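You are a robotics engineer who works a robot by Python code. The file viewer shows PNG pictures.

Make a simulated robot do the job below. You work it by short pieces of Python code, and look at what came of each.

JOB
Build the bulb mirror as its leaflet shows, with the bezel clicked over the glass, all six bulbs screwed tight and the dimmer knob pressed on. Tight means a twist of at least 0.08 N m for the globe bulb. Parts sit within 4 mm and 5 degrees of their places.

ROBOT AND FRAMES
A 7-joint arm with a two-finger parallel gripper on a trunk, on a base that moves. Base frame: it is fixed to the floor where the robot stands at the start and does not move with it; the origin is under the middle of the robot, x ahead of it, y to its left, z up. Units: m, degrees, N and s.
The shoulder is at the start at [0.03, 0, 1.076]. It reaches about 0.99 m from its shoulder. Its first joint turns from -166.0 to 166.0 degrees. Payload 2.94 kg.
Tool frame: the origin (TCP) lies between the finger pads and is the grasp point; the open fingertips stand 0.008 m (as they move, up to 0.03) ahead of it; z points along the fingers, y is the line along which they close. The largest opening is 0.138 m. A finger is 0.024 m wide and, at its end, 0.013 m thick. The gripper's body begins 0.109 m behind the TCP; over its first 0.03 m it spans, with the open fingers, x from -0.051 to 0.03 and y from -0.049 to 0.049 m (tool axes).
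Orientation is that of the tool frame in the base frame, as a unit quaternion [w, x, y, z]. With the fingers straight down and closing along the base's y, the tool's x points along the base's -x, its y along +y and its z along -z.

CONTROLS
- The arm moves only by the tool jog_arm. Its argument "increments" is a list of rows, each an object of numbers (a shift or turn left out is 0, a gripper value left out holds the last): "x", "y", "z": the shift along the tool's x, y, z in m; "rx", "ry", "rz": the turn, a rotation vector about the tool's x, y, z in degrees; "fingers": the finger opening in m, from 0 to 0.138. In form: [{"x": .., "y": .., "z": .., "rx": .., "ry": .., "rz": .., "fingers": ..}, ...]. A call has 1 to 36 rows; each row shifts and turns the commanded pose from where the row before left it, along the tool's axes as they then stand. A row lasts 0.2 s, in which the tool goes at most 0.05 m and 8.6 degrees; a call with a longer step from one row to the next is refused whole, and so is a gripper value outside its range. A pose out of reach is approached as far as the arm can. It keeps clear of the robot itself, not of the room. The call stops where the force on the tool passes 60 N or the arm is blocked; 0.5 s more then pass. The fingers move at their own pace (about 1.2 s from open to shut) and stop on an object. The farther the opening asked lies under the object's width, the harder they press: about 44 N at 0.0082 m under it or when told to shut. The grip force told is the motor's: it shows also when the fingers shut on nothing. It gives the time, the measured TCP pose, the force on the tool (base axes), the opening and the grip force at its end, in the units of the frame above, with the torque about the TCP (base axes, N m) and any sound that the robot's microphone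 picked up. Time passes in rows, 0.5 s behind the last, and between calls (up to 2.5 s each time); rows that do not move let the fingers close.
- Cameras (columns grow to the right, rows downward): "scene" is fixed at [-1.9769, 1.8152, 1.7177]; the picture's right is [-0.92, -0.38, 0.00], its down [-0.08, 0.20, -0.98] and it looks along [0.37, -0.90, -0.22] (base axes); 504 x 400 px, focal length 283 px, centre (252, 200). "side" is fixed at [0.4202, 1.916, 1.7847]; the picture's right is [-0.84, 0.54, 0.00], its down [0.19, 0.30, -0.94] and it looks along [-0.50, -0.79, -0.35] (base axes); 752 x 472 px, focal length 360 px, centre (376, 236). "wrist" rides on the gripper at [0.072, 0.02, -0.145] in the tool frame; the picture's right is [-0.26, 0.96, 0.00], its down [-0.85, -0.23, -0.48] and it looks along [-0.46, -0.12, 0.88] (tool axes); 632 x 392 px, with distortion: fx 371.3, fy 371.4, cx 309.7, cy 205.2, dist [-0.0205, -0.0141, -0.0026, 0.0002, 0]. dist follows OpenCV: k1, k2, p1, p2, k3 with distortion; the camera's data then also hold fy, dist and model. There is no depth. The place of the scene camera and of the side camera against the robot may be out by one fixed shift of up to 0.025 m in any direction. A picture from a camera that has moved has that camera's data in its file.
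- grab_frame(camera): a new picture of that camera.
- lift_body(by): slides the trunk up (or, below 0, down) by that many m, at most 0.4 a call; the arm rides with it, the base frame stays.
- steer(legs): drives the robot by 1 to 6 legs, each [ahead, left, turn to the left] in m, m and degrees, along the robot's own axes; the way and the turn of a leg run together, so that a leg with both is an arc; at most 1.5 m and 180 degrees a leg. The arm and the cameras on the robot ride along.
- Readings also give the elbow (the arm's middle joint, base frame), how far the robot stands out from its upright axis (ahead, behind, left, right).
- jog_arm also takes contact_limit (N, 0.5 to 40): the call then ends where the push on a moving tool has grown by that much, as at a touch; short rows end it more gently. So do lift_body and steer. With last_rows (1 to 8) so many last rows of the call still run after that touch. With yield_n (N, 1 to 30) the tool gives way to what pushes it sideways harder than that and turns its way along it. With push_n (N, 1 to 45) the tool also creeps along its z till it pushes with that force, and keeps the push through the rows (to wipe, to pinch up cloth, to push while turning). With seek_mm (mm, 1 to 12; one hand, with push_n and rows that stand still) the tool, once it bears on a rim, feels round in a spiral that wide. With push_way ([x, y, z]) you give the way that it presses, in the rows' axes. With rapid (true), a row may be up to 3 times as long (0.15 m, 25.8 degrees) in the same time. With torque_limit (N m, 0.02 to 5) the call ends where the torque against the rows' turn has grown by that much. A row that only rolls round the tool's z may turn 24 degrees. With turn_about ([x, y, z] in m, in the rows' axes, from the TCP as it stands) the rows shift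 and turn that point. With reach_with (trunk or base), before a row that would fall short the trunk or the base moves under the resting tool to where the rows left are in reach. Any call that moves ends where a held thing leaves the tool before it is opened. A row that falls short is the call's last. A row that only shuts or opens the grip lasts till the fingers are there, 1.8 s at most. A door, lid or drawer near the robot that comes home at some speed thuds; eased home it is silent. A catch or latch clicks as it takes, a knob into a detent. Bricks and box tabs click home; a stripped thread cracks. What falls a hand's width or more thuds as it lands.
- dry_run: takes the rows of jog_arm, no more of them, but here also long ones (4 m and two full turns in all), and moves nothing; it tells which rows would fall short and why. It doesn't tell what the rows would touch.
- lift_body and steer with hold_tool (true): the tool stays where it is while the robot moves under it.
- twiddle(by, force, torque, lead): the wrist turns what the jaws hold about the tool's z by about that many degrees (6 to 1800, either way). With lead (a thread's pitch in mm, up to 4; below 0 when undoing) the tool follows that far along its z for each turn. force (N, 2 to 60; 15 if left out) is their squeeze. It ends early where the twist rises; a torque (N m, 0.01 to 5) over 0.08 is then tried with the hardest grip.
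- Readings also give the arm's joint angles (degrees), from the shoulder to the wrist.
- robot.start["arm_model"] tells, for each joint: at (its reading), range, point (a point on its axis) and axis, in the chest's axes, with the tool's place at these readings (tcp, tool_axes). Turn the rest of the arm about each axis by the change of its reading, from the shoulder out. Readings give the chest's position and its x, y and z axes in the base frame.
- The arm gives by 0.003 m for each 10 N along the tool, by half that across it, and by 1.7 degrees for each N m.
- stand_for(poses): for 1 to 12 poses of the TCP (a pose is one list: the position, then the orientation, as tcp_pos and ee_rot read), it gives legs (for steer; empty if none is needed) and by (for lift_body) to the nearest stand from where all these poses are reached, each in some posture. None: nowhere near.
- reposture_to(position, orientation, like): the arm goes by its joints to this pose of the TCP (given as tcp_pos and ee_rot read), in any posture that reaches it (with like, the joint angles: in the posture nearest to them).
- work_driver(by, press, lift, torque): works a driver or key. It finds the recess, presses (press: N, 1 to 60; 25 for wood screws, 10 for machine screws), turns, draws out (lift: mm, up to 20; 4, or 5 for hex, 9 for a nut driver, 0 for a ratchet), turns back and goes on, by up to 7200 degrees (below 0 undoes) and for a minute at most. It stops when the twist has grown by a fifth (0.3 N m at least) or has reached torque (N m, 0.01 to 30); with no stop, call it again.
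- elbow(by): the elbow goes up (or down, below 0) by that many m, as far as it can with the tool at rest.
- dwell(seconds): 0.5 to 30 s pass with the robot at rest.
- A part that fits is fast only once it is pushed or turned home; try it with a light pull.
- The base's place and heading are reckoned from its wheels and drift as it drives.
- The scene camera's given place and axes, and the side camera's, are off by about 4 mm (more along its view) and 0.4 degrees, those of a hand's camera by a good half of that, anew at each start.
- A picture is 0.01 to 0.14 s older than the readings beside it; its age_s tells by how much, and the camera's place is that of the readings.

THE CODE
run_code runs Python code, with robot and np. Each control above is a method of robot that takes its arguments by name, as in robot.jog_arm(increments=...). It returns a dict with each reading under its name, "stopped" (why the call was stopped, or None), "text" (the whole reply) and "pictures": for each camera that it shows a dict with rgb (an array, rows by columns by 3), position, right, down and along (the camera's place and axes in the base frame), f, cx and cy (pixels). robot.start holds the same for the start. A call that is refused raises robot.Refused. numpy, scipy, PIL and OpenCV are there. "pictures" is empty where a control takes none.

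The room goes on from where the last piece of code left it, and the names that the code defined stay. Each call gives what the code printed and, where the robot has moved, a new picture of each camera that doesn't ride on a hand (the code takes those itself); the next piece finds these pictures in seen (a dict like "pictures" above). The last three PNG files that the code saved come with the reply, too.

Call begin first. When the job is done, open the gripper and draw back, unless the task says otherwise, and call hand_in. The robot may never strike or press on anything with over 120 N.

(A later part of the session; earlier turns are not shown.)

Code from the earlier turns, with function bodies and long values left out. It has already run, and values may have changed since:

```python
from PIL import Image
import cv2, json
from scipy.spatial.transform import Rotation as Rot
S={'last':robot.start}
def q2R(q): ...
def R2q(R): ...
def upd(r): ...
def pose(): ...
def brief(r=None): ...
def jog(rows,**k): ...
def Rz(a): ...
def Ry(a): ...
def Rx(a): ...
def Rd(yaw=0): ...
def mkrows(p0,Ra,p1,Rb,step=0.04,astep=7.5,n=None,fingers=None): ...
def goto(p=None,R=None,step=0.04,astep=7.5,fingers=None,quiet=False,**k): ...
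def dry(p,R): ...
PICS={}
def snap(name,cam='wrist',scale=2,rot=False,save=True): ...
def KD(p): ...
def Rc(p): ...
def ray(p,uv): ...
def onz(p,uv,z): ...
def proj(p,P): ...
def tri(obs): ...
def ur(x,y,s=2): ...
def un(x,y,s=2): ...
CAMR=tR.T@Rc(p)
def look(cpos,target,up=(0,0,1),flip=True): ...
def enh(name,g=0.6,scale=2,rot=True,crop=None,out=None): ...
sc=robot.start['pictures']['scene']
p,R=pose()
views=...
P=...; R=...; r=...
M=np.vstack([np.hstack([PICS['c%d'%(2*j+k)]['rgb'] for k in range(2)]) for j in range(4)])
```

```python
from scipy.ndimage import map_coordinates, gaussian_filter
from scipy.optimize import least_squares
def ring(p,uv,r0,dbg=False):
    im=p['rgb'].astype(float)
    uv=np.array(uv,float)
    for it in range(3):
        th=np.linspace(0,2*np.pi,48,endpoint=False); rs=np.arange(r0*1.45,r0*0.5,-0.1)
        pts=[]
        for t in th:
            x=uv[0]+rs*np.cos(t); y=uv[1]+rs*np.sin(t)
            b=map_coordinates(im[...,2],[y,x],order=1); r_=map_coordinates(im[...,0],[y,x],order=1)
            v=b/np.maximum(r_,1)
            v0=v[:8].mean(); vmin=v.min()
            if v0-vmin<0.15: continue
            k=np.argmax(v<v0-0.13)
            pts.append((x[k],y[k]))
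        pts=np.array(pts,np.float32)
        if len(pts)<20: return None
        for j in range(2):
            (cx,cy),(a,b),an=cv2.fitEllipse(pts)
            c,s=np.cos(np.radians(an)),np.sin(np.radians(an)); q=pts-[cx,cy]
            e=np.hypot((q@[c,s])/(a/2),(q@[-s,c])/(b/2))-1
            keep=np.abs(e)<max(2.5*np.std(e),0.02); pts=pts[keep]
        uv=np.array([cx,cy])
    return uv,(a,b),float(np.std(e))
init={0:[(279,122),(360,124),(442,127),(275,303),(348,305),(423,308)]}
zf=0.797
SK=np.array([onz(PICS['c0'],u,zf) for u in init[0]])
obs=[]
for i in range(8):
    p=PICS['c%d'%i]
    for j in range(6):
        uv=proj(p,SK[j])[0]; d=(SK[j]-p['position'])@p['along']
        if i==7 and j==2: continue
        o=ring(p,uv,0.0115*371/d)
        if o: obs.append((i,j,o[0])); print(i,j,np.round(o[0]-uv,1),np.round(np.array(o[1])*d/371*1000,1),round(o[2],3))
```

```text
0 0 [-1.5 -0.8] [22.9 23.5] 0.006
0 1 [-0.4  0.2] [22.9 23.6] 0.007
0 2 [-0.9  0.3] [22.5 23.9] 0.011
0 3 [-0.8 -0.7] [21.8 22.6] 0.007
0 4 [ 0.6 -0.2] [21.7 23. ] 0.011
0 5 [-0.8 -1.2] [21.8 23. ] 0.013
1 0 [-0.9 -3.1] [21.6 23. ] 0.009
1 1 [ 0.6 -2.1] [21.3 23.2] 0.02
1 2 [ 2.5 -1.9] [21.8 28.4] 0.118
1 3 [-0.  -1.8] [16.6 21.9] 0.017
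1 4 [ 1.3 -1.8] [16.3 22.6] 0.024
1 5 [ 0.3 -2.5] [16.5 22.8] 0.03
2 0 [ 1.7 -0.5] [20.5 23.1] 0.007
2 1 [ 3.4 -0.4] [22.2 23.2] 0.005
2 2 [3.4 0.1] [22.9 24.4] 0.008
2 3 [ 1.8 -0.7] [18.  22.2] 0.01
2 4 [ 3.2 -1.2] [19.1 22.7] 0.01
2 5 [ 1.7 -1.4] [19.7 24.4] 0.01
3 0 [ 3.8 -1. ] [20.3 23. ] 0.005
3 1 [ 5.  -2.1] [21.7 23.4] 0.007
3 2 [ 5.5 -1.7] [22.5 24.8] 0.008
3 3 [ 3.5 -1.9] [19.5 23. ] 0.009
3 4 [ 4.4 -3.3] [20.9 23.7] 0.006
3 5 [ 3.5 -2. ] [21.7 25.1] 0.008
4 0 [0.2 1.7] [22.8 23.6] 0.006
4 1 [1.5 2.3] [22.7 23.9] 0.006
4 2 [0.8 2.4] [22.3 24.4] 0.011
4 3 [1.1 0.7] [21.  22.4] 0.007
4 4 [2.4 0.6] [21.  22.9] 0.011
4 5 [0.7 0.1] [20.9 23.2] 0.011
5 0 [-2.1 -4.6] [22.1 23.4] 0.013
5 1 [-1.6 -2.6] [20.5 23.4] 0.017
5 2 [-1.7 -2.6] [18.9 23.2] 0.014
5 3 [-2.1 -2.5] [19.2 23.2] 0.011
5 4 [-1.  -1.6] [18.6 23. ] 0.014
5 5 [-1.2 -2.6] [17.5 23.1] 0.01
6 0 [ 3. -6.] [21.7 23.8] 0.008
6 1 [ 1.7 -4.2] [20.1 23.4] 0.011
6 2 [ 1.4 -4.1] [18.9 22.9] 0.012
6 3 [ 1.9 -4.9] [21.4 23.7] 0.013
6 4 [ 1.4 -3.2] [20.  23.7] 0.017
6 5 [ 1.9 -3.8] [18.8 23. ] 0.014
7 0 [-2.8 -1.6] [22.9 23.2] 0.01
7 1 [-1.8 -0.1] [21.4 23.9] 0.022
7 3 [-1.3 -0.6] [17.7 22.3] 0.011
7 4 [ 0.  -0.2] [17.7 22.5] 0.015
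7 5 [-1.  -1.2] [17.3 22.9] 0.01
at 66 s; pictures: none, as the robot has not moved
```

```python
for i in range(8):
    p=PICS['c%d'%i]; tp,tR=p['tcp']
    print(tR.T@(p['position']-tp), np.round(np.degrees(Rot.from_matrix(CAMR.T@tR.T@Rc(p)).as_rotvec()),2))
obs=[o for o in obs if not (o[0]==1 and o[1]==2)]
def corr(p,x):
    q=dict(p); C=Rc(p); q['position']=p['position']+C@x[:3]; C=C@Rot.from_rotvec(x[3:6]).as_matrix()
    q['right'],q['down'],q['along']=C.T; return q
def res(x,pv=False):
    X=x[6:24].reshape(6,3); out=[]
    ps=[corr(PICS['c%d'%i],x[:6]+(x[24+6*i:30+6*i] if pv else 0)) for i in range(8)]
    for i,j,uv in obs: out+=list((proj(ps[i],X[j])[0]-uv)/0.25)
    out+=list(x[:3]/0.003)+list(x[3:6]/np.radians(0.3))
    if pv: out+=list((x[24:].reshape(8,6)/([0.0005]*3+[np.radians(0.1)]*3)).ravel())
    return np.array(out)
x0=np.r_[np.zeros(6),SK.ravel()]
s=least_squares(res,x0,x_scale=1e-3); print(s.x[:3],np.degrees(s.x[3:6])); print(s.x[6:].reshape(6,3)); print('rms px',np.sqrt(np.mean(s.fun[:-6]**2))*0.25)
s2=least_squares(res,np.r_[s.x,np.zeros(48)],x_scale=1e-3,args=(True,)); print(s2.x[:3],np.degrees(s2.x[3:6])); print(s2.x[6:24].reshape(6,3)); print('rms px',np.sqrt(np.mean(s2.fun[:2*len(obs)]**2))*0.25)
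print(s2.x[24:].reshape(8,6)*([1000]*3+[57.3]*3))
```

```text
[ 0.0722  0.018  -0.1446] [ 0.05  0.02 -0.12]
[ 0.0709  0.019  -0.1439] [ 0.08 -0.1  -0.11]
[ 0.0708  0.0198 -0.1443] [ 0.1   0.02 -0.14]
[ 0.0718  0.0195 -0.1437] [ 0.15  0.1  -0.15]
[ 0.0707  0.0185 -0.1456] [ 0.13  0.13 -0.29]
[ 0.0713  0.0177 -0.1458] [ 0.06  0.03 -0.18]
[ 0.0711  0.0198 -0.145 ] [ 0.04  0.02 -0.1 ]
[ 0.0704  0.018  -0.1451] [ 0.05 -0.04 -0.26]
[-0.0039  0.0015 -0.018 ] [ 0.0161  0.2164 -0.3793]
[[ 0.3905 -0.0345  0.7931]
 [ 0.3926  0.0534  0.793 ]
 [ 0.3946  0.1413  0.7928]
 [ 0.5988 -0.0393  0.7937]
 [ 0.6012  0.0486  0.7932]
 [ 0.6036  0.1365  0.7929]]
rms px 0.5881516248403168
[-0.0027 -0.0001 -0.0019] [-0.0645  0.0401  0.0687]
[[ 0.3933 -0.0326  0.7906]
 [ 0.3961  0.0522  0.7906]
 [ 0.3988  0.137   0.7905]
 [ 0.5946 -0.039   0.7911]
 [ 0.5975  0.0458  0.7908]
 [ 0.6004  0.1307  0.7906]]
rms px 0.04992292314781731
[[ 0.2376  0.2705 -0.0873 -0.0764  0.0703 -0.0295]
 [-0.079   0.068   0.1346 -0.0052 -0.01   -0.0057]
 [ 0.005   0.0392 -0.1259 -0.0019  0.0234 -0.0293]
 [-0.0254  0.376  -0.0972 -0.1062 -0.0047  0.0357]
 [-0.2884 -0.0869 -0.146   0.0009 -0.0867  0.0377]
 [ 0.1394 -0.0657  0.1828  0.0077  0.0564 -0.0098]
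 [-0.4887 -0.0921  0.0836  0.0301 -0.1122 -0.0329]
 [ 0.4242 -0.5125  0.0038  0.1439  0.0681  0.0415]]
at 66 s; pictures: none, as the robot has not moved
```

```python
SK=s2.x[6:24].reshape(6,3)
views=[([0.36,0.00,1.05],[0.42,0.00,0.79],(1,0,0)),
       ([0.36,0.12,1.05],[0.42,0.12,0.79],(1,0,0)),
       ([0.52,0.12,1.04],[0.61,0.12,0.79],(1,0,0)),
       ([0.52,-0.02,1.04],[0.61,-0.02,0.79],(1,0,0)),
       ([0.50,-0.12,1.05],[0.50,-0.05,0.79],(0,1,0)),
       ([0.50,0.02,1.05],[0.50,0.10,0.79],(0,1,0)),
       ([0.50,0.20,1.05],[0.50,0.13,0.79],(0,-1,0)),
       ([0.50,0.06,1.05],[0.50,-0.01,0.79],(0,-1,0))]
for i,(c,t,u) in enumerate(views):
    P,R=look(c,t,up=u)
    if i==6: goto([0.48,0.08,0.95],Rd(0),quiet=True)
    r=goto(P,R,quiet=True); r=jog([{},{}])
    print(i,P,np.round(pose()[0]-P,4),r['joint angles'],r['stopped'])
    snap('c%d'%(i+8),save=False)
M=np.vstack([np.hstack([PICS['c%d'%(8+2*j+k)]['rgb'] for k in range(2)]) for j in range(4)])
Image.fromarray(M).save('m.png')
```

```text
0 [0.3938 0.0014 0.891 ] [ 0.0013  0.     -0.0012] [18.1, 30.7, 30.8, 108.9, -14.5, 60.4, 5.3] None
1 [0.3938 0.1214 0.891 ] [-0.0007  0.0008  0.0023] [4.2, 34.5, 32.5, 102.7, -12.4, 62.2, 18.0] None
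2 [0.5724 0.1214 0.8861] [ 0.0016 -0.0024 -0.0007] [-1.3, 53.7, 26.8, 65.1, -19.2, 73.8, 12.3] None
3 [ 0.5724 -0.0186  0.8861] [-0.0006 -0.0008 -0.0015] [12.7, 49.4, 26.6, 73.2, -19.7, 70.9, 0.7] None
4 [ 0.4986 -0.0805  0.8923] [-0.0005  0.001   0.0016] [27.1, 37.3, 41.4, 102.0, -43.9, 60.0, -69.9] None
5 [0.4986 0.0651 0.8938] [-0.0015 -0.0002 -0.0026] [11.8, 41.4, 43.4, 96.4, -42.7, 64.1, -56.1] None
6 [0.5014 0.1605 0.8923] [0.     0.0006 0.002 ] [-4.8, 34.4, 16.0, 96.8, 4.9, 45.7, 89.9] None
7 [0.5014 0.0205 0.8923] [ 0.002   0.0004 -0.0017] [12.0, 32.1, 16.5, 101.6, 6.6, 47.1, 72.9] None
at 87 s; pictures: scene, side, m.png
```

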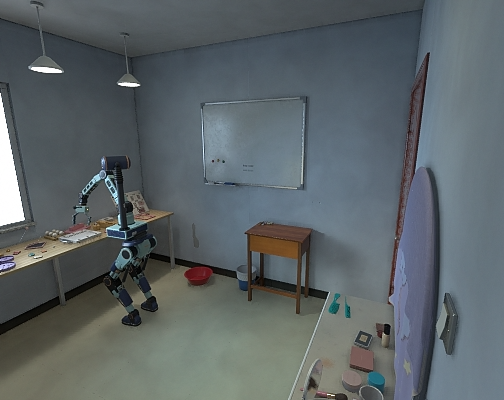

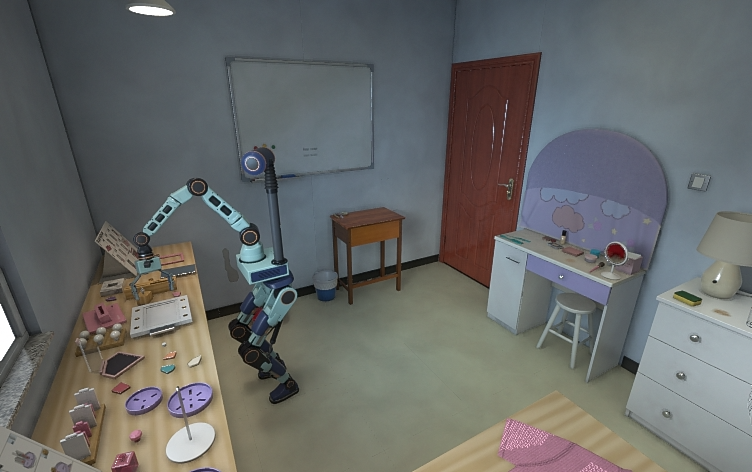

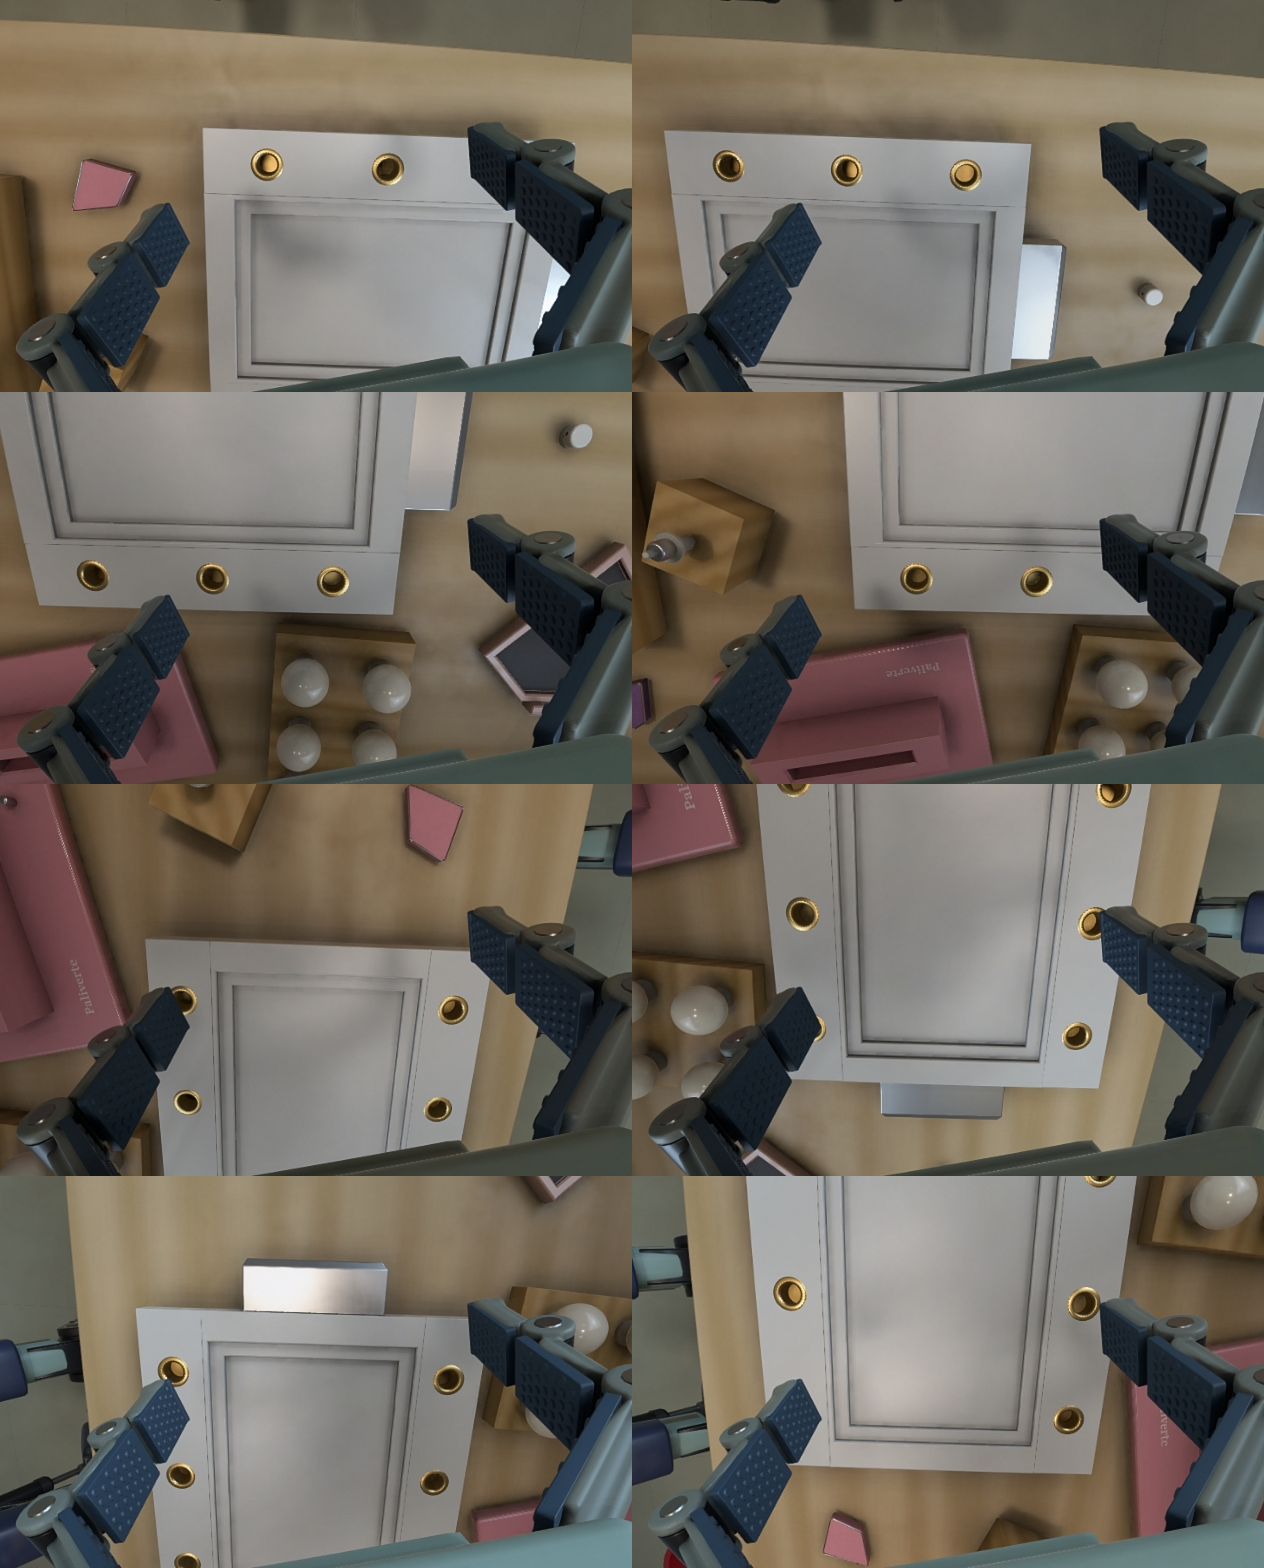

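```python
vis={8:[0,1],9:[0,1,2],10:[3,4,5],11:[3,4],12:[0,1,4],13:[2,4],14:[4,5],15:[1,3,4]}
for i,js in vis.items():
    p=corr(PICS['c%d'%i],s2.x[:6])
    for j in js:
        uv=proj(p,SK[j])[0]; d=(SK[j]-p['position'])@p['along']
        o=ring(p,uv,0.0115*371/d)
        if o and o[2]<0.03: obs.append((i,j,o[0])); print(i,j,np.round(o[0]-uv,1),round(o[2],3))
NV=16
def res(x):
    X=x[6:24].reshape(6,3); out=[]
    ps=[corr(PICS['c%d'%i],x[:6]+x[24+6*i:30+6*i]) for i in range(NV)]
    for i,j,uv in obs: out+=list((proj(ps[i],X[j])[0]-uv)/0.12)
    out+=list(x[:3]/0.003)+list(x[3:6]/np.radians(0.3))
    out+=list((x[24:].reshape(NV,6)/([0.0005]*3+[np.radians(0.08)]*3)).ravel())
    return np.array(out)
s3=least_squares(res,np.r_[s2.x[:24],np.zeros(6*NV)],x_scale=1e-3); print(s3.x[:3],np.degrees(s3.x[3:6])); SK=s3.x[6:24].reshape(6,3);print(SK); print('rms px',np.sqrt(np.mean(s3.fun[:2*len(obs)]**2))*0.12)
print((s3.x[24:].reshape(NV,6)*([1000]*3+[57.3]*3)).std(0))
cov=np.linalg.inv(s3.jac.T@s3.jac); print(np.sqrt(np.diag(cov))[:12])
CAL=s3.x[:6].copy()
CP=[corr(PICS['c%d'%i],CAL+s3.x[24+6*i:30+6*i]) for i in range(NV)]
def rect(p,O,ex,ey,w,h,res=0.0005):
    # picture of a plane: centre O, right ex, up ey
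    xs=(np.arange(int(w/res))-int(w/res)/2)*res; ys=-(np.arange(int(h/res))-int(h/res)/2)*res
    X,Y=np.meshgrid(xs,ys); Pw=np.array(O)+X[...,None]*np.array(ex)+Y[...,None]*np.array(ey)
    c=(Pw-p['position'])@Rc(p); x=c[...,0]/c[...,2];y=c[...,1]/c[...,2]
    K,D=KD(p); r2=x*x+y*y; k=1+D[0]*r2+D[1]*r2*r2
    xd=x*k+2*D[2]*x*y+D[3]*(r2+2*x*x); yd=y*k+D[2]*(r2+2*y*y)+2*D[3]*x*y
    u=K[0,0]*xd+K[0,2]; v=K[1,1]*yd+K[1,2]; u[(c[...,2]<0.01)|(r2>2)]=-100
    return cv2.remap(p['rgb'],u.astype(np.float32),v.astype(np.float32),cv2.INTER_CUBIC)
FC=SK.mean(0); fu=(SK[0]+SK[3]-SK[2]-SK[5]); fu/=np.linalg.norm(fu); fr=np.cross(fu,[0,0,1]); print(FC,fu,fr)
im=rect(CP[0],FC,fr,fu,0.30,0.38,0.00025); Image.fromarray(im).save('r.png')
```

```text
8 0 [ 0.5 -0.2] 0.007
8 1 [ 1.1 -0. ] 0.009
9 0 [ 0.3 -1.2] 0.004
9 1 [ 0.6 -1.2] 0.006
9 2 [ 0.7 -1.1] 0.008
10 3 [2.7 0.7] 0.005
10 4 [1.9 0.6] 0.006
10 5 [1.4 0.6] 0.007
11 3 [2.2 0.2] 0.006
11 4 [2.4 0.1] 0.005
12 0 [ 0.3 -0.3] 0.006
12 1 [ 0.3 -0.4] 0.004
12 4 [ 0.1 -0.1] 0.012
13 2 [ 2.2 -0.7] 0.007
13 4 [3.2 0.3] 0.007
14 4 [0.5 0.3] 0.007
14 5 [0.3 0.1] 0.007
15 1 [0.7 0.8] 0.005
15 3 [1.  0.5] 0.006
[-0.0036 -0.0002 -0.0027] [-0.0728  0.097  -0.1068]
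[[ 0.3931 -0.0332  0.7908]
 [ 0.3956  0.0518  0.7907]
 [ 0.3981  0.1367  0.7906]
 [ 0.5949 -0.0389  0.7912]
 [ 0.5974  0.0461  0.791 ]
 [ 0.6001  0.1311  0.7907]]
rms px 0.042448521086054444
[0.3406 0.2834 0.4118 0.0492 0.0518 0.0377]
[0.0004 0.0005 0.0012 0.0009 0.0011 0.0017 0.0003 0.0003 0.0012 0.0003 0.0003 0.0012]
[0.4965 0.0489 0.7908] [-0.0298 -0.9996  0.0021] [-0.9996  0.0298  0.    ]
at 87 s; pictures: r.png
```

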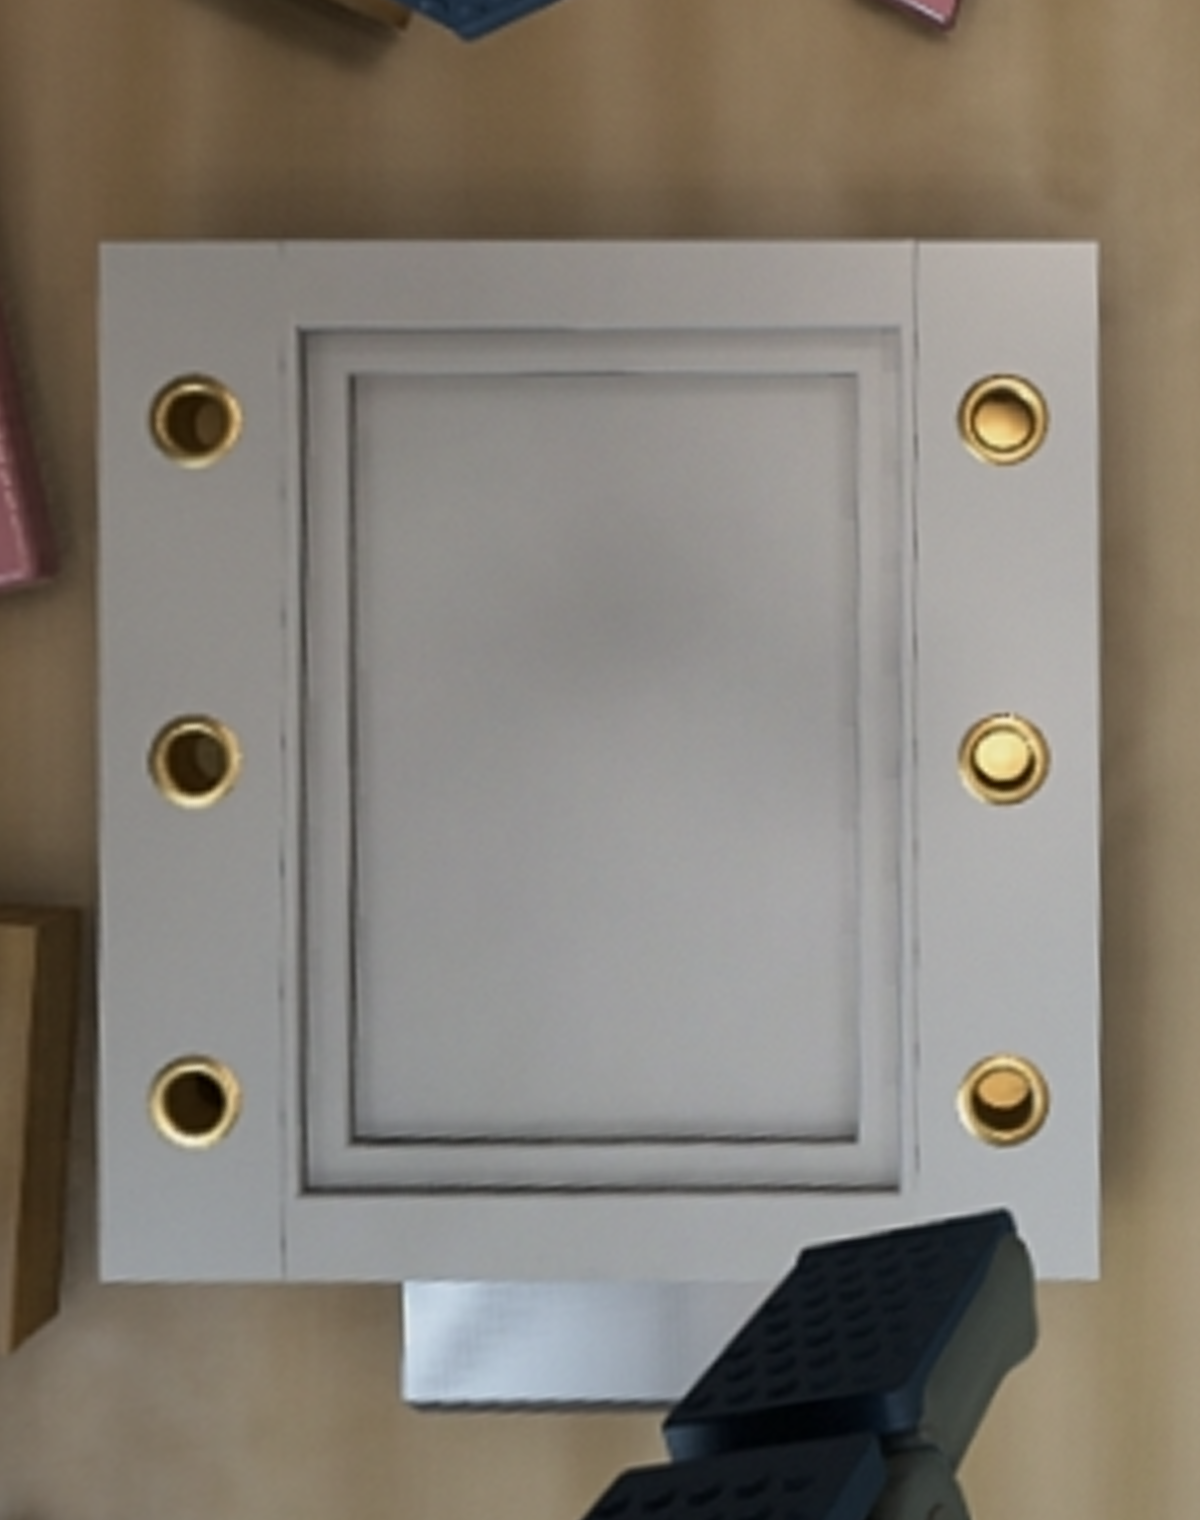

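```python
_snap=snap
def snap(name,cam='wrist',scale=2,rot=False,save=True):
    p=_snap(name,cam,scale,rot,save)
    if cam=='wrist': p=corr(p,CAL); PICS[name]=p
    return p
goto([0.42,0.0,0.97],Rd(0),quiet=True)
P,R=look([0.22,-0.22,0.85],[0.42,0.0,0.78]); print(P,R)
r=dry(P,R)
if 'every row' in r['text']:
    goto(P+[0,0,0.1],R,quiet=True);goto(P,R); snap('d1',rot=True); enh('d1',0.7)
```

```text
[ 0.325  -0.1025  0.81  ] [[-0.237  -0.8312  0.5029]
 [-0.6535  0.5194  0.5506]
 [-0.7189 -0.1982 -0.6663]]
would fall short: row 4, 5, 6 (row 4: joint 4 at its end (1 is at the shoulder); short by 0.025 m and 9.0 degrees; another posture of the arm reaches the last pose; with reach_with the robot looks for a place from which the rows are in reach)
at 90 s; pictures: scene, side
```

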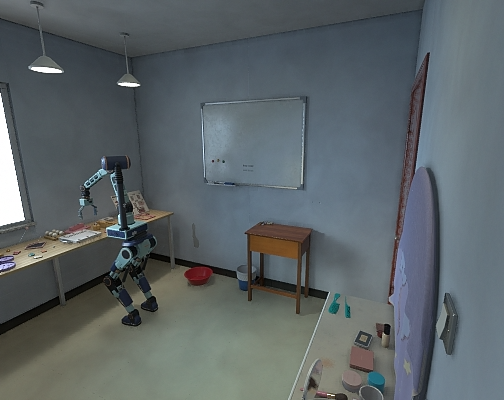

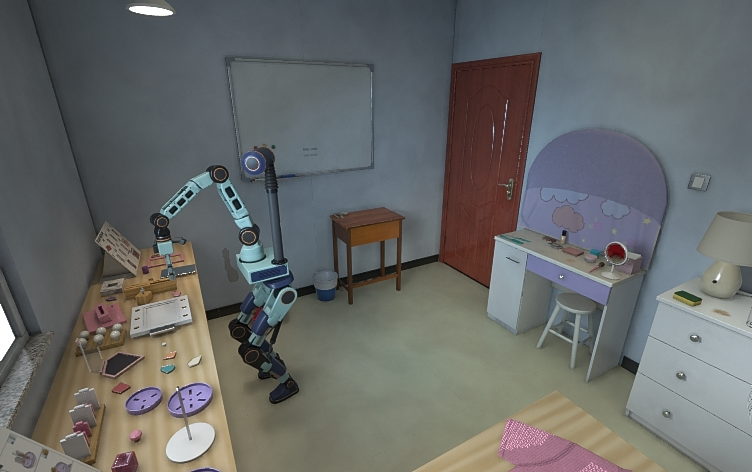

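```python
AM=robot.start['arm_model']
AT=np.array(AM['at']);AP=np.array(AM['point']);AX=np.array(AM['axis']);AX/=np.linalg.norm(AX,axis=1)[:,None];RG=np.array(AM['range'])
def fk_ch(q,pts=False):
    R=np.eye(3);t=np.zeros(3);js=[]
    for i in range(7):
        js.append(R@AP[i]+t)
        Ri=Rot.from_rotvec(AX[i]*np.radians(q[i]-AT[i])).as_matrix(); ti=AP[i]-Ri@AP[i]
        t=R@ti+t;R=R@Ri
    p=R@np.array(AM['tcp'])+t; Rt=R@np.array(AM['tool_axes']).T
    return (p,Rt,np.array(js)) if pts else (p,Rt)
def chest(r=None):
    r=r or S['last']; return np.array(r['chest position']),np.array(r['chest axes']).T
def fk(q,ch=None):
    c,C=ch or chest(); p,R,js=fk_ch(q,True); return c+C@p,C@R,c+js@C.T
def ik(P,R,q0=None,ch=None,w=0.02):
    q0=np.array(S['last']['joint angles'] if q0 is None else q0,float); q0=np.clip(q0,RG[:,0]+1,RG[:,1]-1)
    def f(q):
        p,Rt,_=fk(q,ch); return np.r_[(p-P)*1000,np.degrees(Rot.from_matrix(Rt@R.T).as_rotvec())*3,(q-q0)*w]
    s=least_squares(f,q0,bounds=(RG[:,0],RG[:,1]),max_nfev=60)
    return s.x,np.linalg.norm(s.fun[:3]),np.linalg.norm(s.fun[3:6])/3
p,R_,js=fk(S['last']['joint angles']); print(p,pose()[0],js,S['last']['elbow'])
P,R=look([0.27,-0.33,0.86],[0.42,0.0,0.78]); print(P,R)
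r=dry(P,R)
if 'every row' in r['text']:
    goto(P+[0,0,0.1],R,quiet=True);goto(P,R); snap('d1',rot=True); enh('d1',0.7)
```

```text
[ 0.4176 -0.0004  0.9715] [ 0.4174 -0.0006  0.9696] [[ 0.0082 -0.0545  0.9383]
 [ 0.0082 -0.0545  1.0783]
 [ 0.0331 -0.0633  1.1831]
 [ 0.1237 -0.0769  1.4202]
 [ 0.2317 -0.0522  1.3823]
 [ 0.4179 -0.0003  1.2435]
 [ 0.4178 -0.0003  1.1735]] [0.1225, -0.079, 1.4189]
[ 0.3342 -0.1855  0.8222] [[-0.0213 -0.9492  0.314 ]
 [-0.6854  0.2425  0.6866]
 [-0.7278 -0.2006 -0.6558]]
every row is in reach
t 93.7 pos [0.3334, -0.1832, 0.8211] q [0.374, -0.589, 0.694, 0.176] F [0.1, 0.3, -0.2] T [-0.01, 0.02, -0.01] w 0.138 gf 0.1 stop None
    joint angles: [74.5, 44.4, 24.5, 121.8, 34.8, 47.7, -163.6]
    joints allow a turn about the tool's z of: [360.0, -100.0]
    stops so far: 1
at 94 s; pictures: scene, side, d1.png
```

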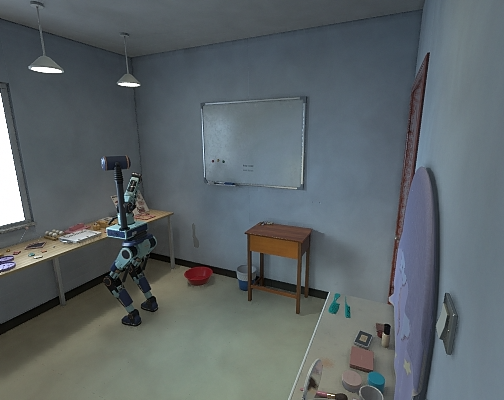

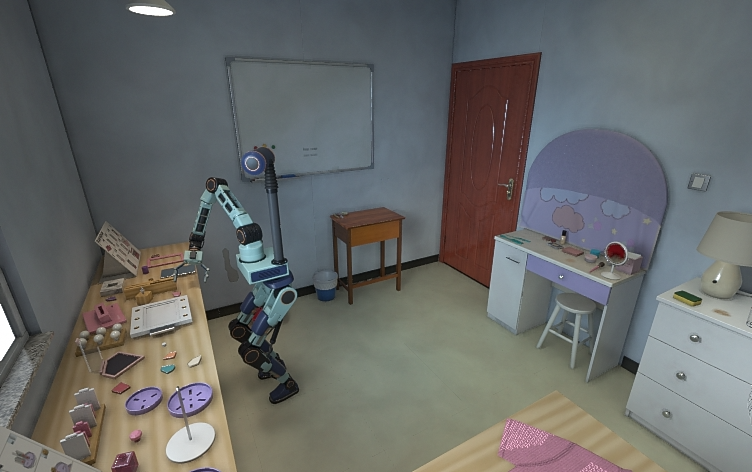

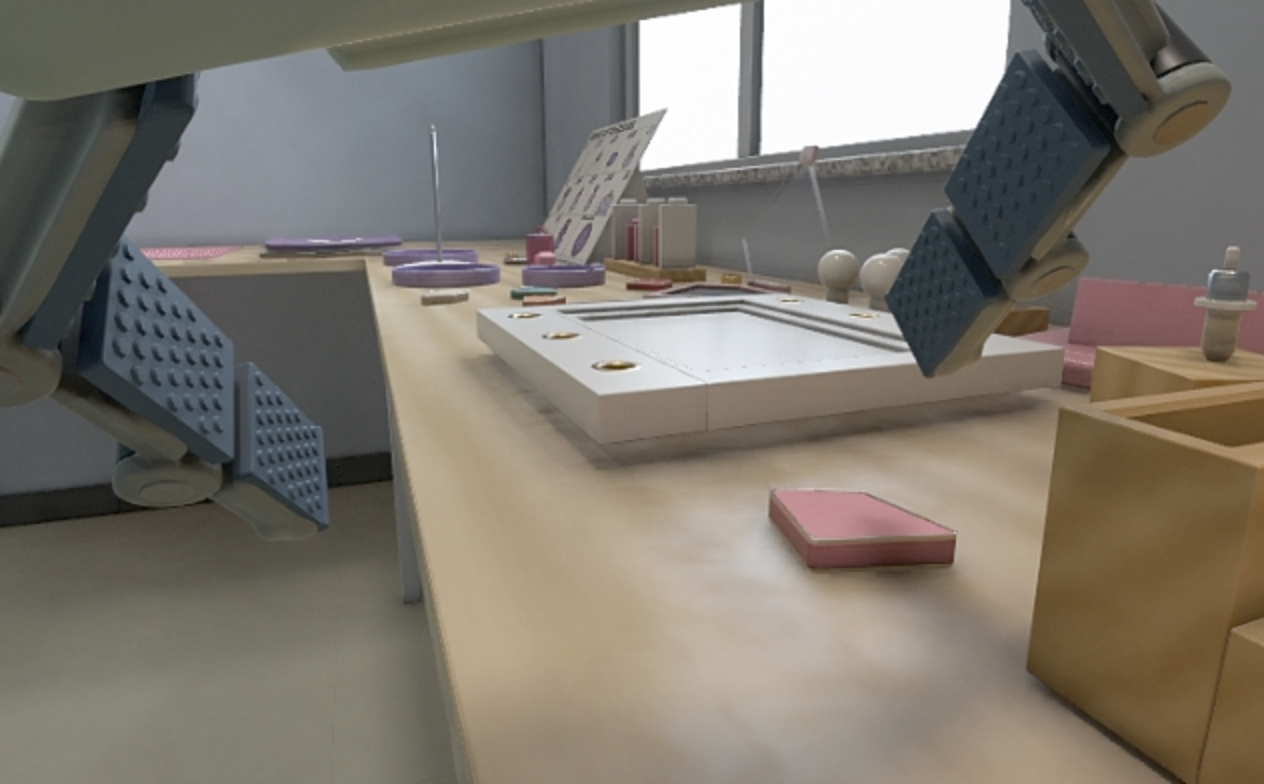

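```python
d1=PICS['d1']
def onplane(p,uv,O,n):
    o,d=ray(p,uv); n=np.array(n,float); return o+d*((np.array(O)-o)@n)/(d@n)
top=FC+fu*0.13
for uv in [(600,396),(600,445),(707,384),(707,432),(1062,347),(1061,386)]:
    print(uv,onplane(d1,ur(*uv),top,fu))
p,R=pose(); goto(p+[0.03,0,0.13],R,quiet=True)
goto([0.37,-0.11-0.0,0.93],Rd(0),quiet=True)
P,R=look([0.56,-0.08,1.08],[0.74,-0.07,0.78],up=(1,0,0)); goto(P,R); snap('e1',rot=True)
P,R=look([0.50,-0.24,1.08],[0.74,-0.07,0.78],up=(0,0,1)); goto(P,R); snap('e2',rot=True)
P,R=look([0.55,0.12,1.06],[0.74,-0.07,0.78],up=(0,0,1)); goto(P,R); snap('e3',rot=True)
```

```text
(600, 396) [ 0.3698 -0.0773  0.7924]
(600, 445) [ 0.3696 -0.0774  0.7733]
(707, 384) [ 0.4147 -0.0787  0.793 ]
(707, 432) [ 0.4152 -0.0787  0.7731]
(1062, 347) [ 0.6148 -0.0846  0.7943]
(1061, 386) [ 0.6176 -0.0848  0.7739]
t 100.1 pos [0.6432, -0.0714, 0.9403] q [0.022, -0.133, 0.991, 0.015] F [0.5, -0.2, -0.7] T [0.0, -0.05, 0.0] w 0.138 gf 0.0 stop None
    joint angles: [17.1, 49.2, 26.9, 63.2, -19.2, 69.5, -7.2]
    joints allow a turn about the tool's z of: [200.0, -180.0]
    stops so far: 1
t 101.8 pos [0.5908, -0.1755, 0.962] q [0.14, -0.423, 0.895, 0.019] F [-0.5, 0.2, 0.2] T [-0.02, 0.01, -0.02] w 0.138 gf 0.0 stop None
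    joint angles: [47.1, 38.9, 43.3, 86.9, -17.6, 52.0, -53.8]
    joints allow a turn about the tool's z of: [260.0, -140.0]
    stops so far: 1
t 104.4 pos [0.6276, 0.0418, 0.9398] q [0.112, 0.257, 0.958, -0.069] F [0.1, -0.2, -0.4] T [0.01, -0.02, -0.01] w 0.138 gf 0.1 stop None
    joint angles: [-8.1, 41.0, 9.2, 75.6, -22.8, 58.5, 56.6]
    joints allow a turn about the tool's z of: [160.0, -250.0]
    stops so far: 1
at 104 s; pictures: scene, side, e1.png, e2.png, e3.png
```

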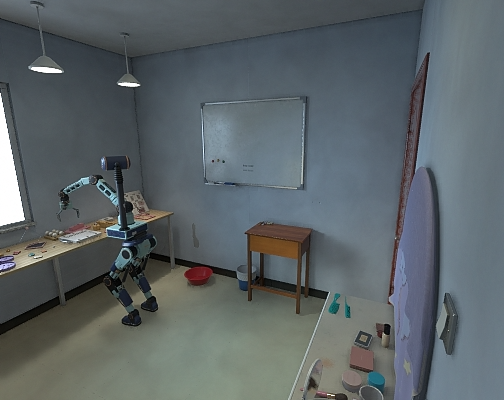

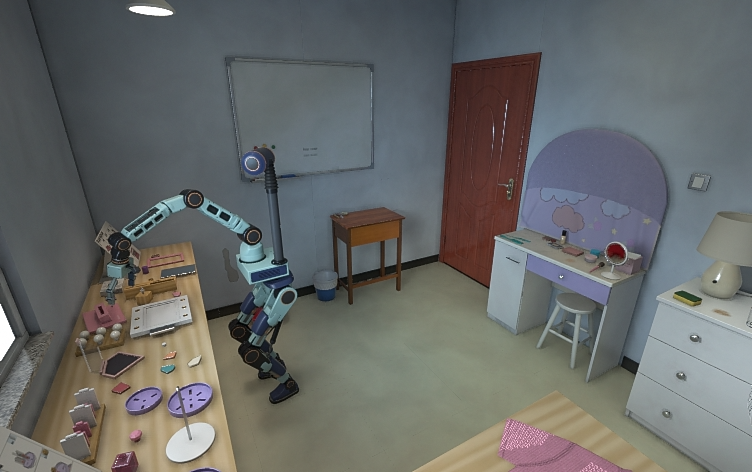

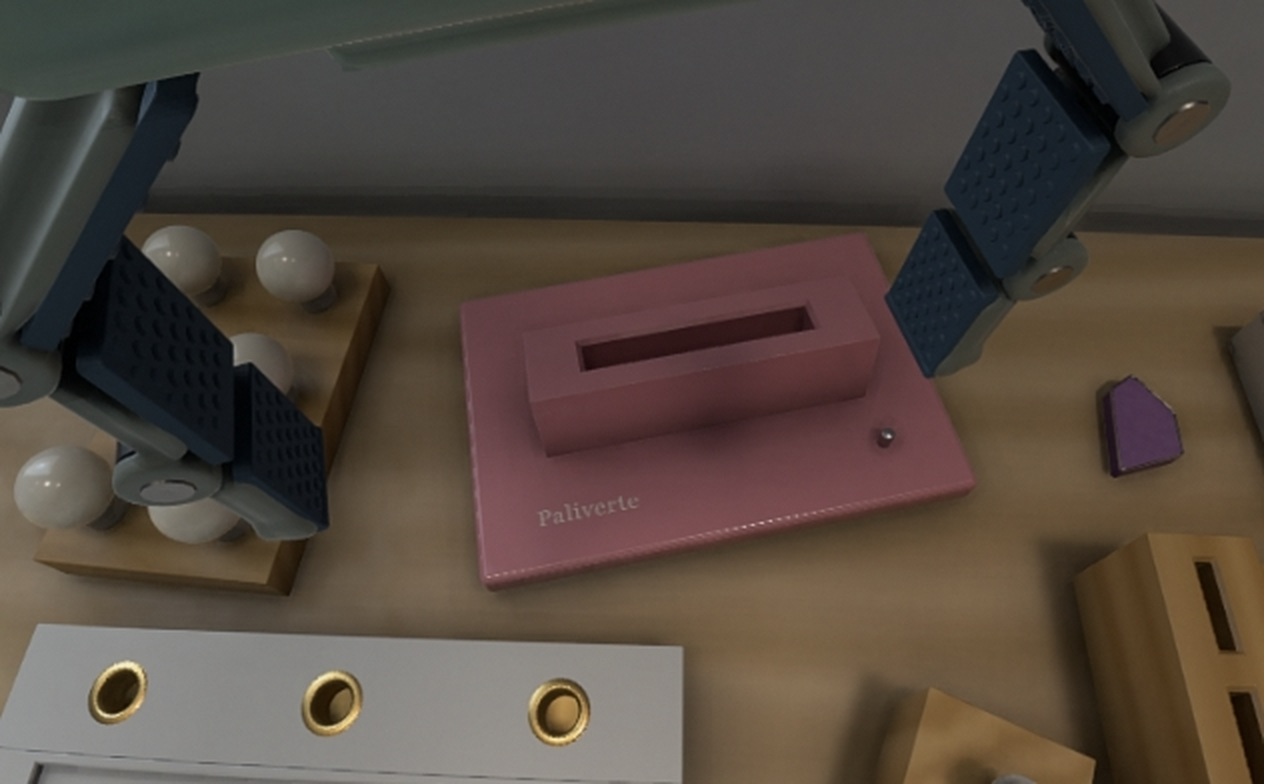

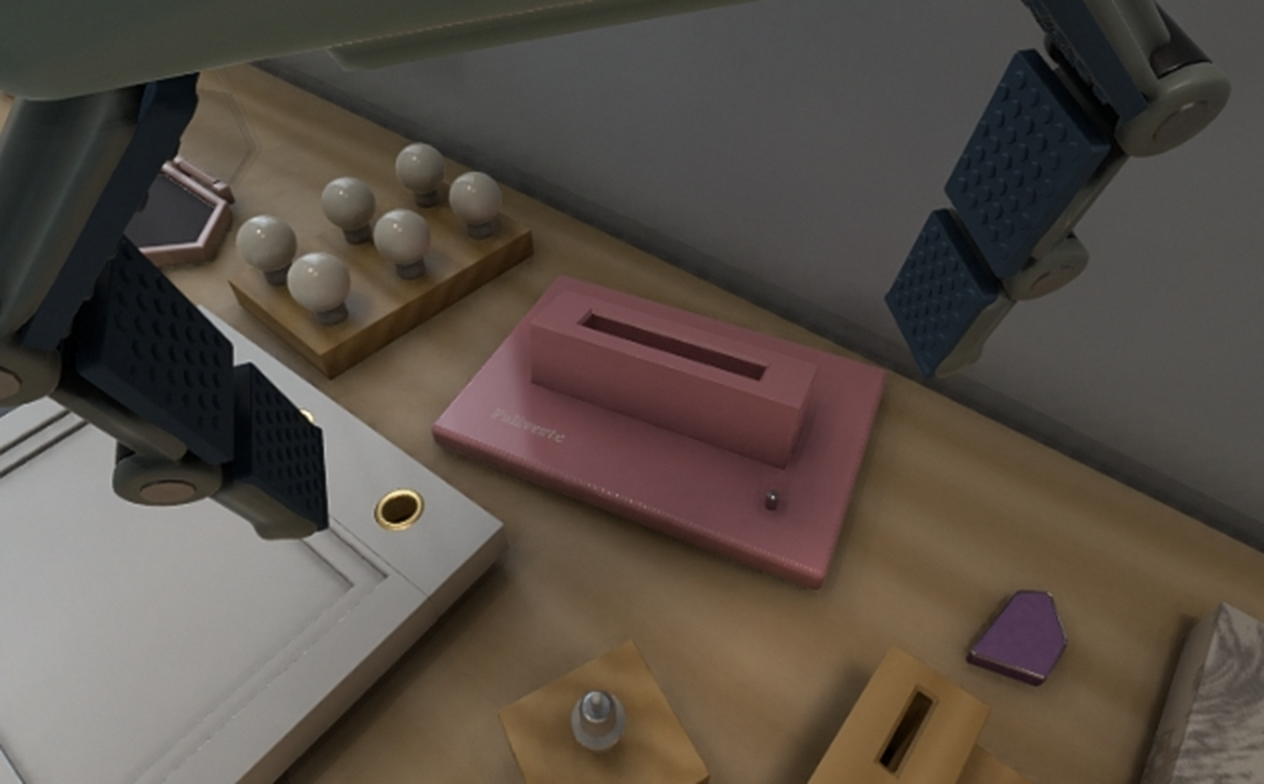

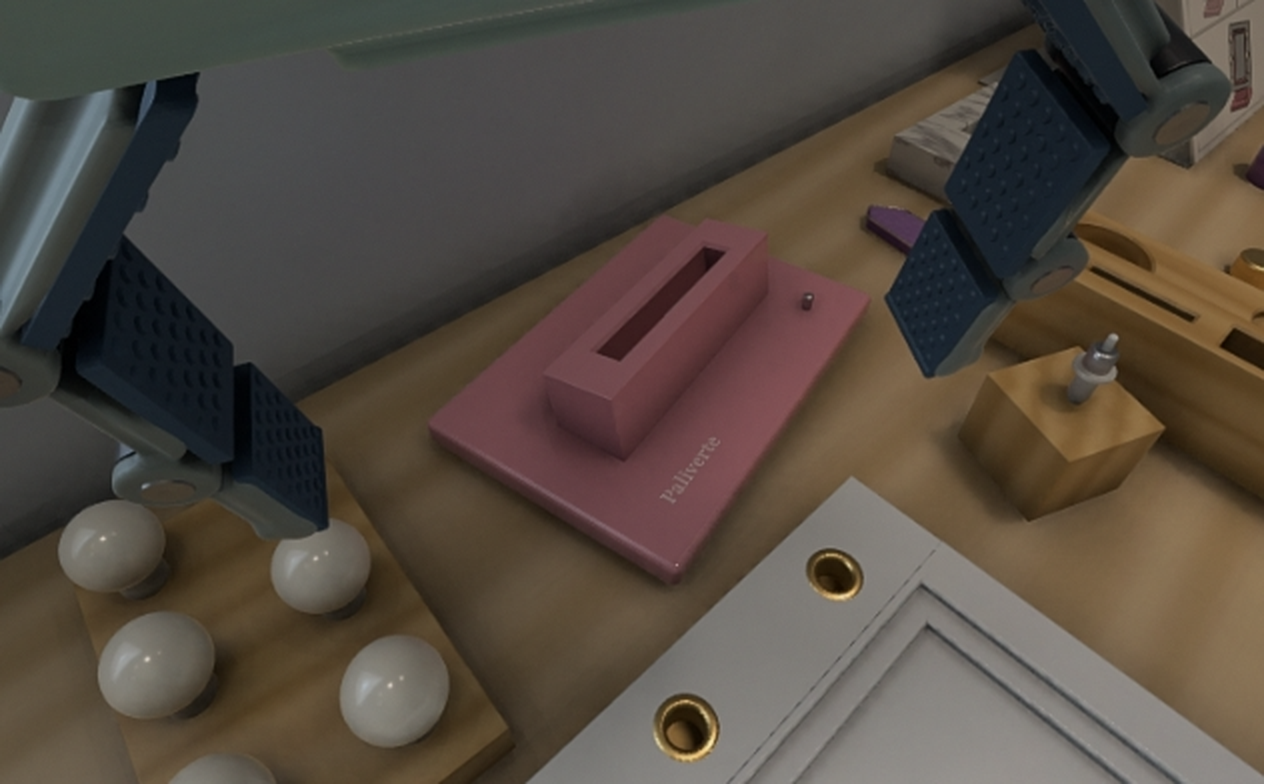

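```python
e1,e2,e3=PICS['e1'],PICS['e2'],PICS['e3']
def T3(*uvs,ps=None):
    ps=ps or (e1,e2,e3)
    P,r=tri([(p,ur(*u)) for p,u in zip(ps,uvs) if u]); return P,np.round(np.abs(np.array(r)).max(),1)
for nm,u in dict(slotFL=((582,371),(577,324),(619,361)),slotBL=((577,342),(590,310),(597,352)),slotFR=((817,328),(762,380),(726,253)),slotBR=((808,303),(769,366),(704,247)),
  blkFL=((530,402),(529,322),(612,400)),blkFR=((879,338),(801,408),(768,234)),blkBL=((524,329),None,(546,376)),blkBR=((849,277),(817,362),(707,220)),
  botFL=((549,457),(532,383),(626,457)),botFR=((865,394),(784,467),(768,293)),
  plFL=((486,580),(434,430),(676,567)),plFR=((973,481),(823,575),(870,296)),plBL=((461,304),(560,277),(431,424)),plBR=((866,234),(885,371),(666,215)),
  shaft=((887,434),(772,495),(808,297)),trayc=((289,595),(332,377),(513,746)),blockbot=(None,(632,640),(987,377)),
  bulbNR=(None,(319,284),(395,690)),bulbMR=(None,(402,238),(321,566)),bulbML=(None,(348,203),(157,665)),bulbFL=((181,261),(420,168),(111,547))).items():
    print(nm,*T3(*u))
print(onz(e1,ur(400,217),0.757),onz(e1,ur(1200,236),0.757))
```

```text
slotFL [ 0.7236 -0.044   0.8179] 0.7
slotBL [ 0.7374 -0.0415  0.817 ] 1.4
slotFR [ 0.7451 -0.1447  0.8159] 1.3
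slotBR [ 0.7588 -0.1422  0.8142] 1.5
blkFL [ 0.7075 -0.0239  0.8202] 0.4
blkFR [ 0.7369 -0.1698  0.8196] 1.0
blkBL [ 0.7468 -0.0171  0.8127] 2.1
blkBR [ 0.7733 -0.1616  0.8155] 2.0
botFL [ 0.7014 -0.0267  0.781 ] 0.8
botFR [ 0.7311 -0.1707  0.7804] 1.4
plFL [ 0.6474 -0.0036  0.776 ] 1.0
plFR [ 0.6885 -0.2131  0.7781] 0.8
plBL [0.7879 0.0257 0.7777] 1.1
plBR [ 0.8279 -0.1855  0.7804] 1.2
shaft [ 0.7071 -0.1756  0.7882] 1.0
trayc [0.6456 0.0881 0.7615] 1.1
blockbot [ 0.6017 -0.1683  0.8072] 0.8
bulbNR [0.6712 0.1104 0.8079] 1.6
bulbMR [0.7306 0.1051 0.8089] 1.0
bulbML [0.7359 0.1646 0.8096] 0.9
bulbFL [0.7954 0.1596 0.8099] 0.6
[0.8702 0.0794 0.757 ] [ 0.8455 -0.3852  0.757 ]
at 104 s; pictures: none, as the robot has not moved
```

```python
def fine(p,R,n=1):
    for i in range(n):
        p0,Ra=pose(); jog(mkrows(p0,Ra,np.array(p,float),R,n=1))
def grip(w,n=1):
    return jog([{'fingers':float(w)}]+[{}]*n)
def touch(d,dist,lim=2.0,step=0.002,**k):
    p0,R=pose(); d=np.array(d,float); d/=np.linalg.norm(d)
    n=min(36,int(np.ceil(dist/step))); rows=mkrows(p0,R,p0+d*dist,R,n=n)
    return jog(rows,contact_limit=lim,**k)
goto([0.45,-0.02,0.93],Rd(0),quiet=True)
r=grip(0); brief(r); snap('g0',rot=True)
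goto([0.35,-0.02,0.90],Rd(0),quiet=True)
goto([0.338,-0.02,0.805],Rd(0),step=0.02)
r=touch([0,0,-1],0.025,1.5,0.001); brief(r)
goto(pose()[0]+[0,0,0.05],Rd(0),quiet=True)
```

```text
t 107.3 pos [0.4497, -0.0195, 0.9302] q [0.001, -0.005, 1.0, 0.001] F [0.0, 0.2, 1.1] T [-0.01, 0.01, 0.01] w 0.0 gf 32.3 stop None
    mean force: [-0.15, 0.09, -0.05]
    joint angles: [16.1, 21.4, 23.6, 110.6, -10.7, 50.0, 13.2]
    joints allow a turn about the tool's z of: [220.0, -230.0]
    stops so far: 1
t 109.8 pos [0.3367, -0.0209, 0.8058] q [-0.001, 0.0, 1.0, 0.001] F [1.2, -0.3, 0.3] T [-0.02, 0.0, 0.01] w 0.0 gf 31.2 stop None
    joint angles: [11.5, 24.8, 18.3, 135.6, -20.4, 22.2, 25.0]
    joints allow a turn about the tool's z of: [230.0, -240.0]
    stops so far: 1
t 114.8 pos [0.3376, -0.0209, 0.787] q [0.0, 0.0, 1.0, 0.001] F [-0.3, -0.8, 0.6] T [-0.03, -0.01, 0.0] w 0.0 gf 31.4 stop stopped in row 23: the force on the tool changed by as much as was asked; the commanded pose now lies on the row's line, as far along as the tool got
    joint angles: [8.9, 28.0, 15.4, 135.5, -22.6, 18.9, 26.9]
    joints allow a turn about the tool's z of: [230.0, -240.0]
    stops so far: 1
    stopped in row 23: the force on the tool changed by as much as was asked; the commanded pose now lies on the row's line, as far along as the tool got
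at 116 s; pictures: scene, side, g0.png
```

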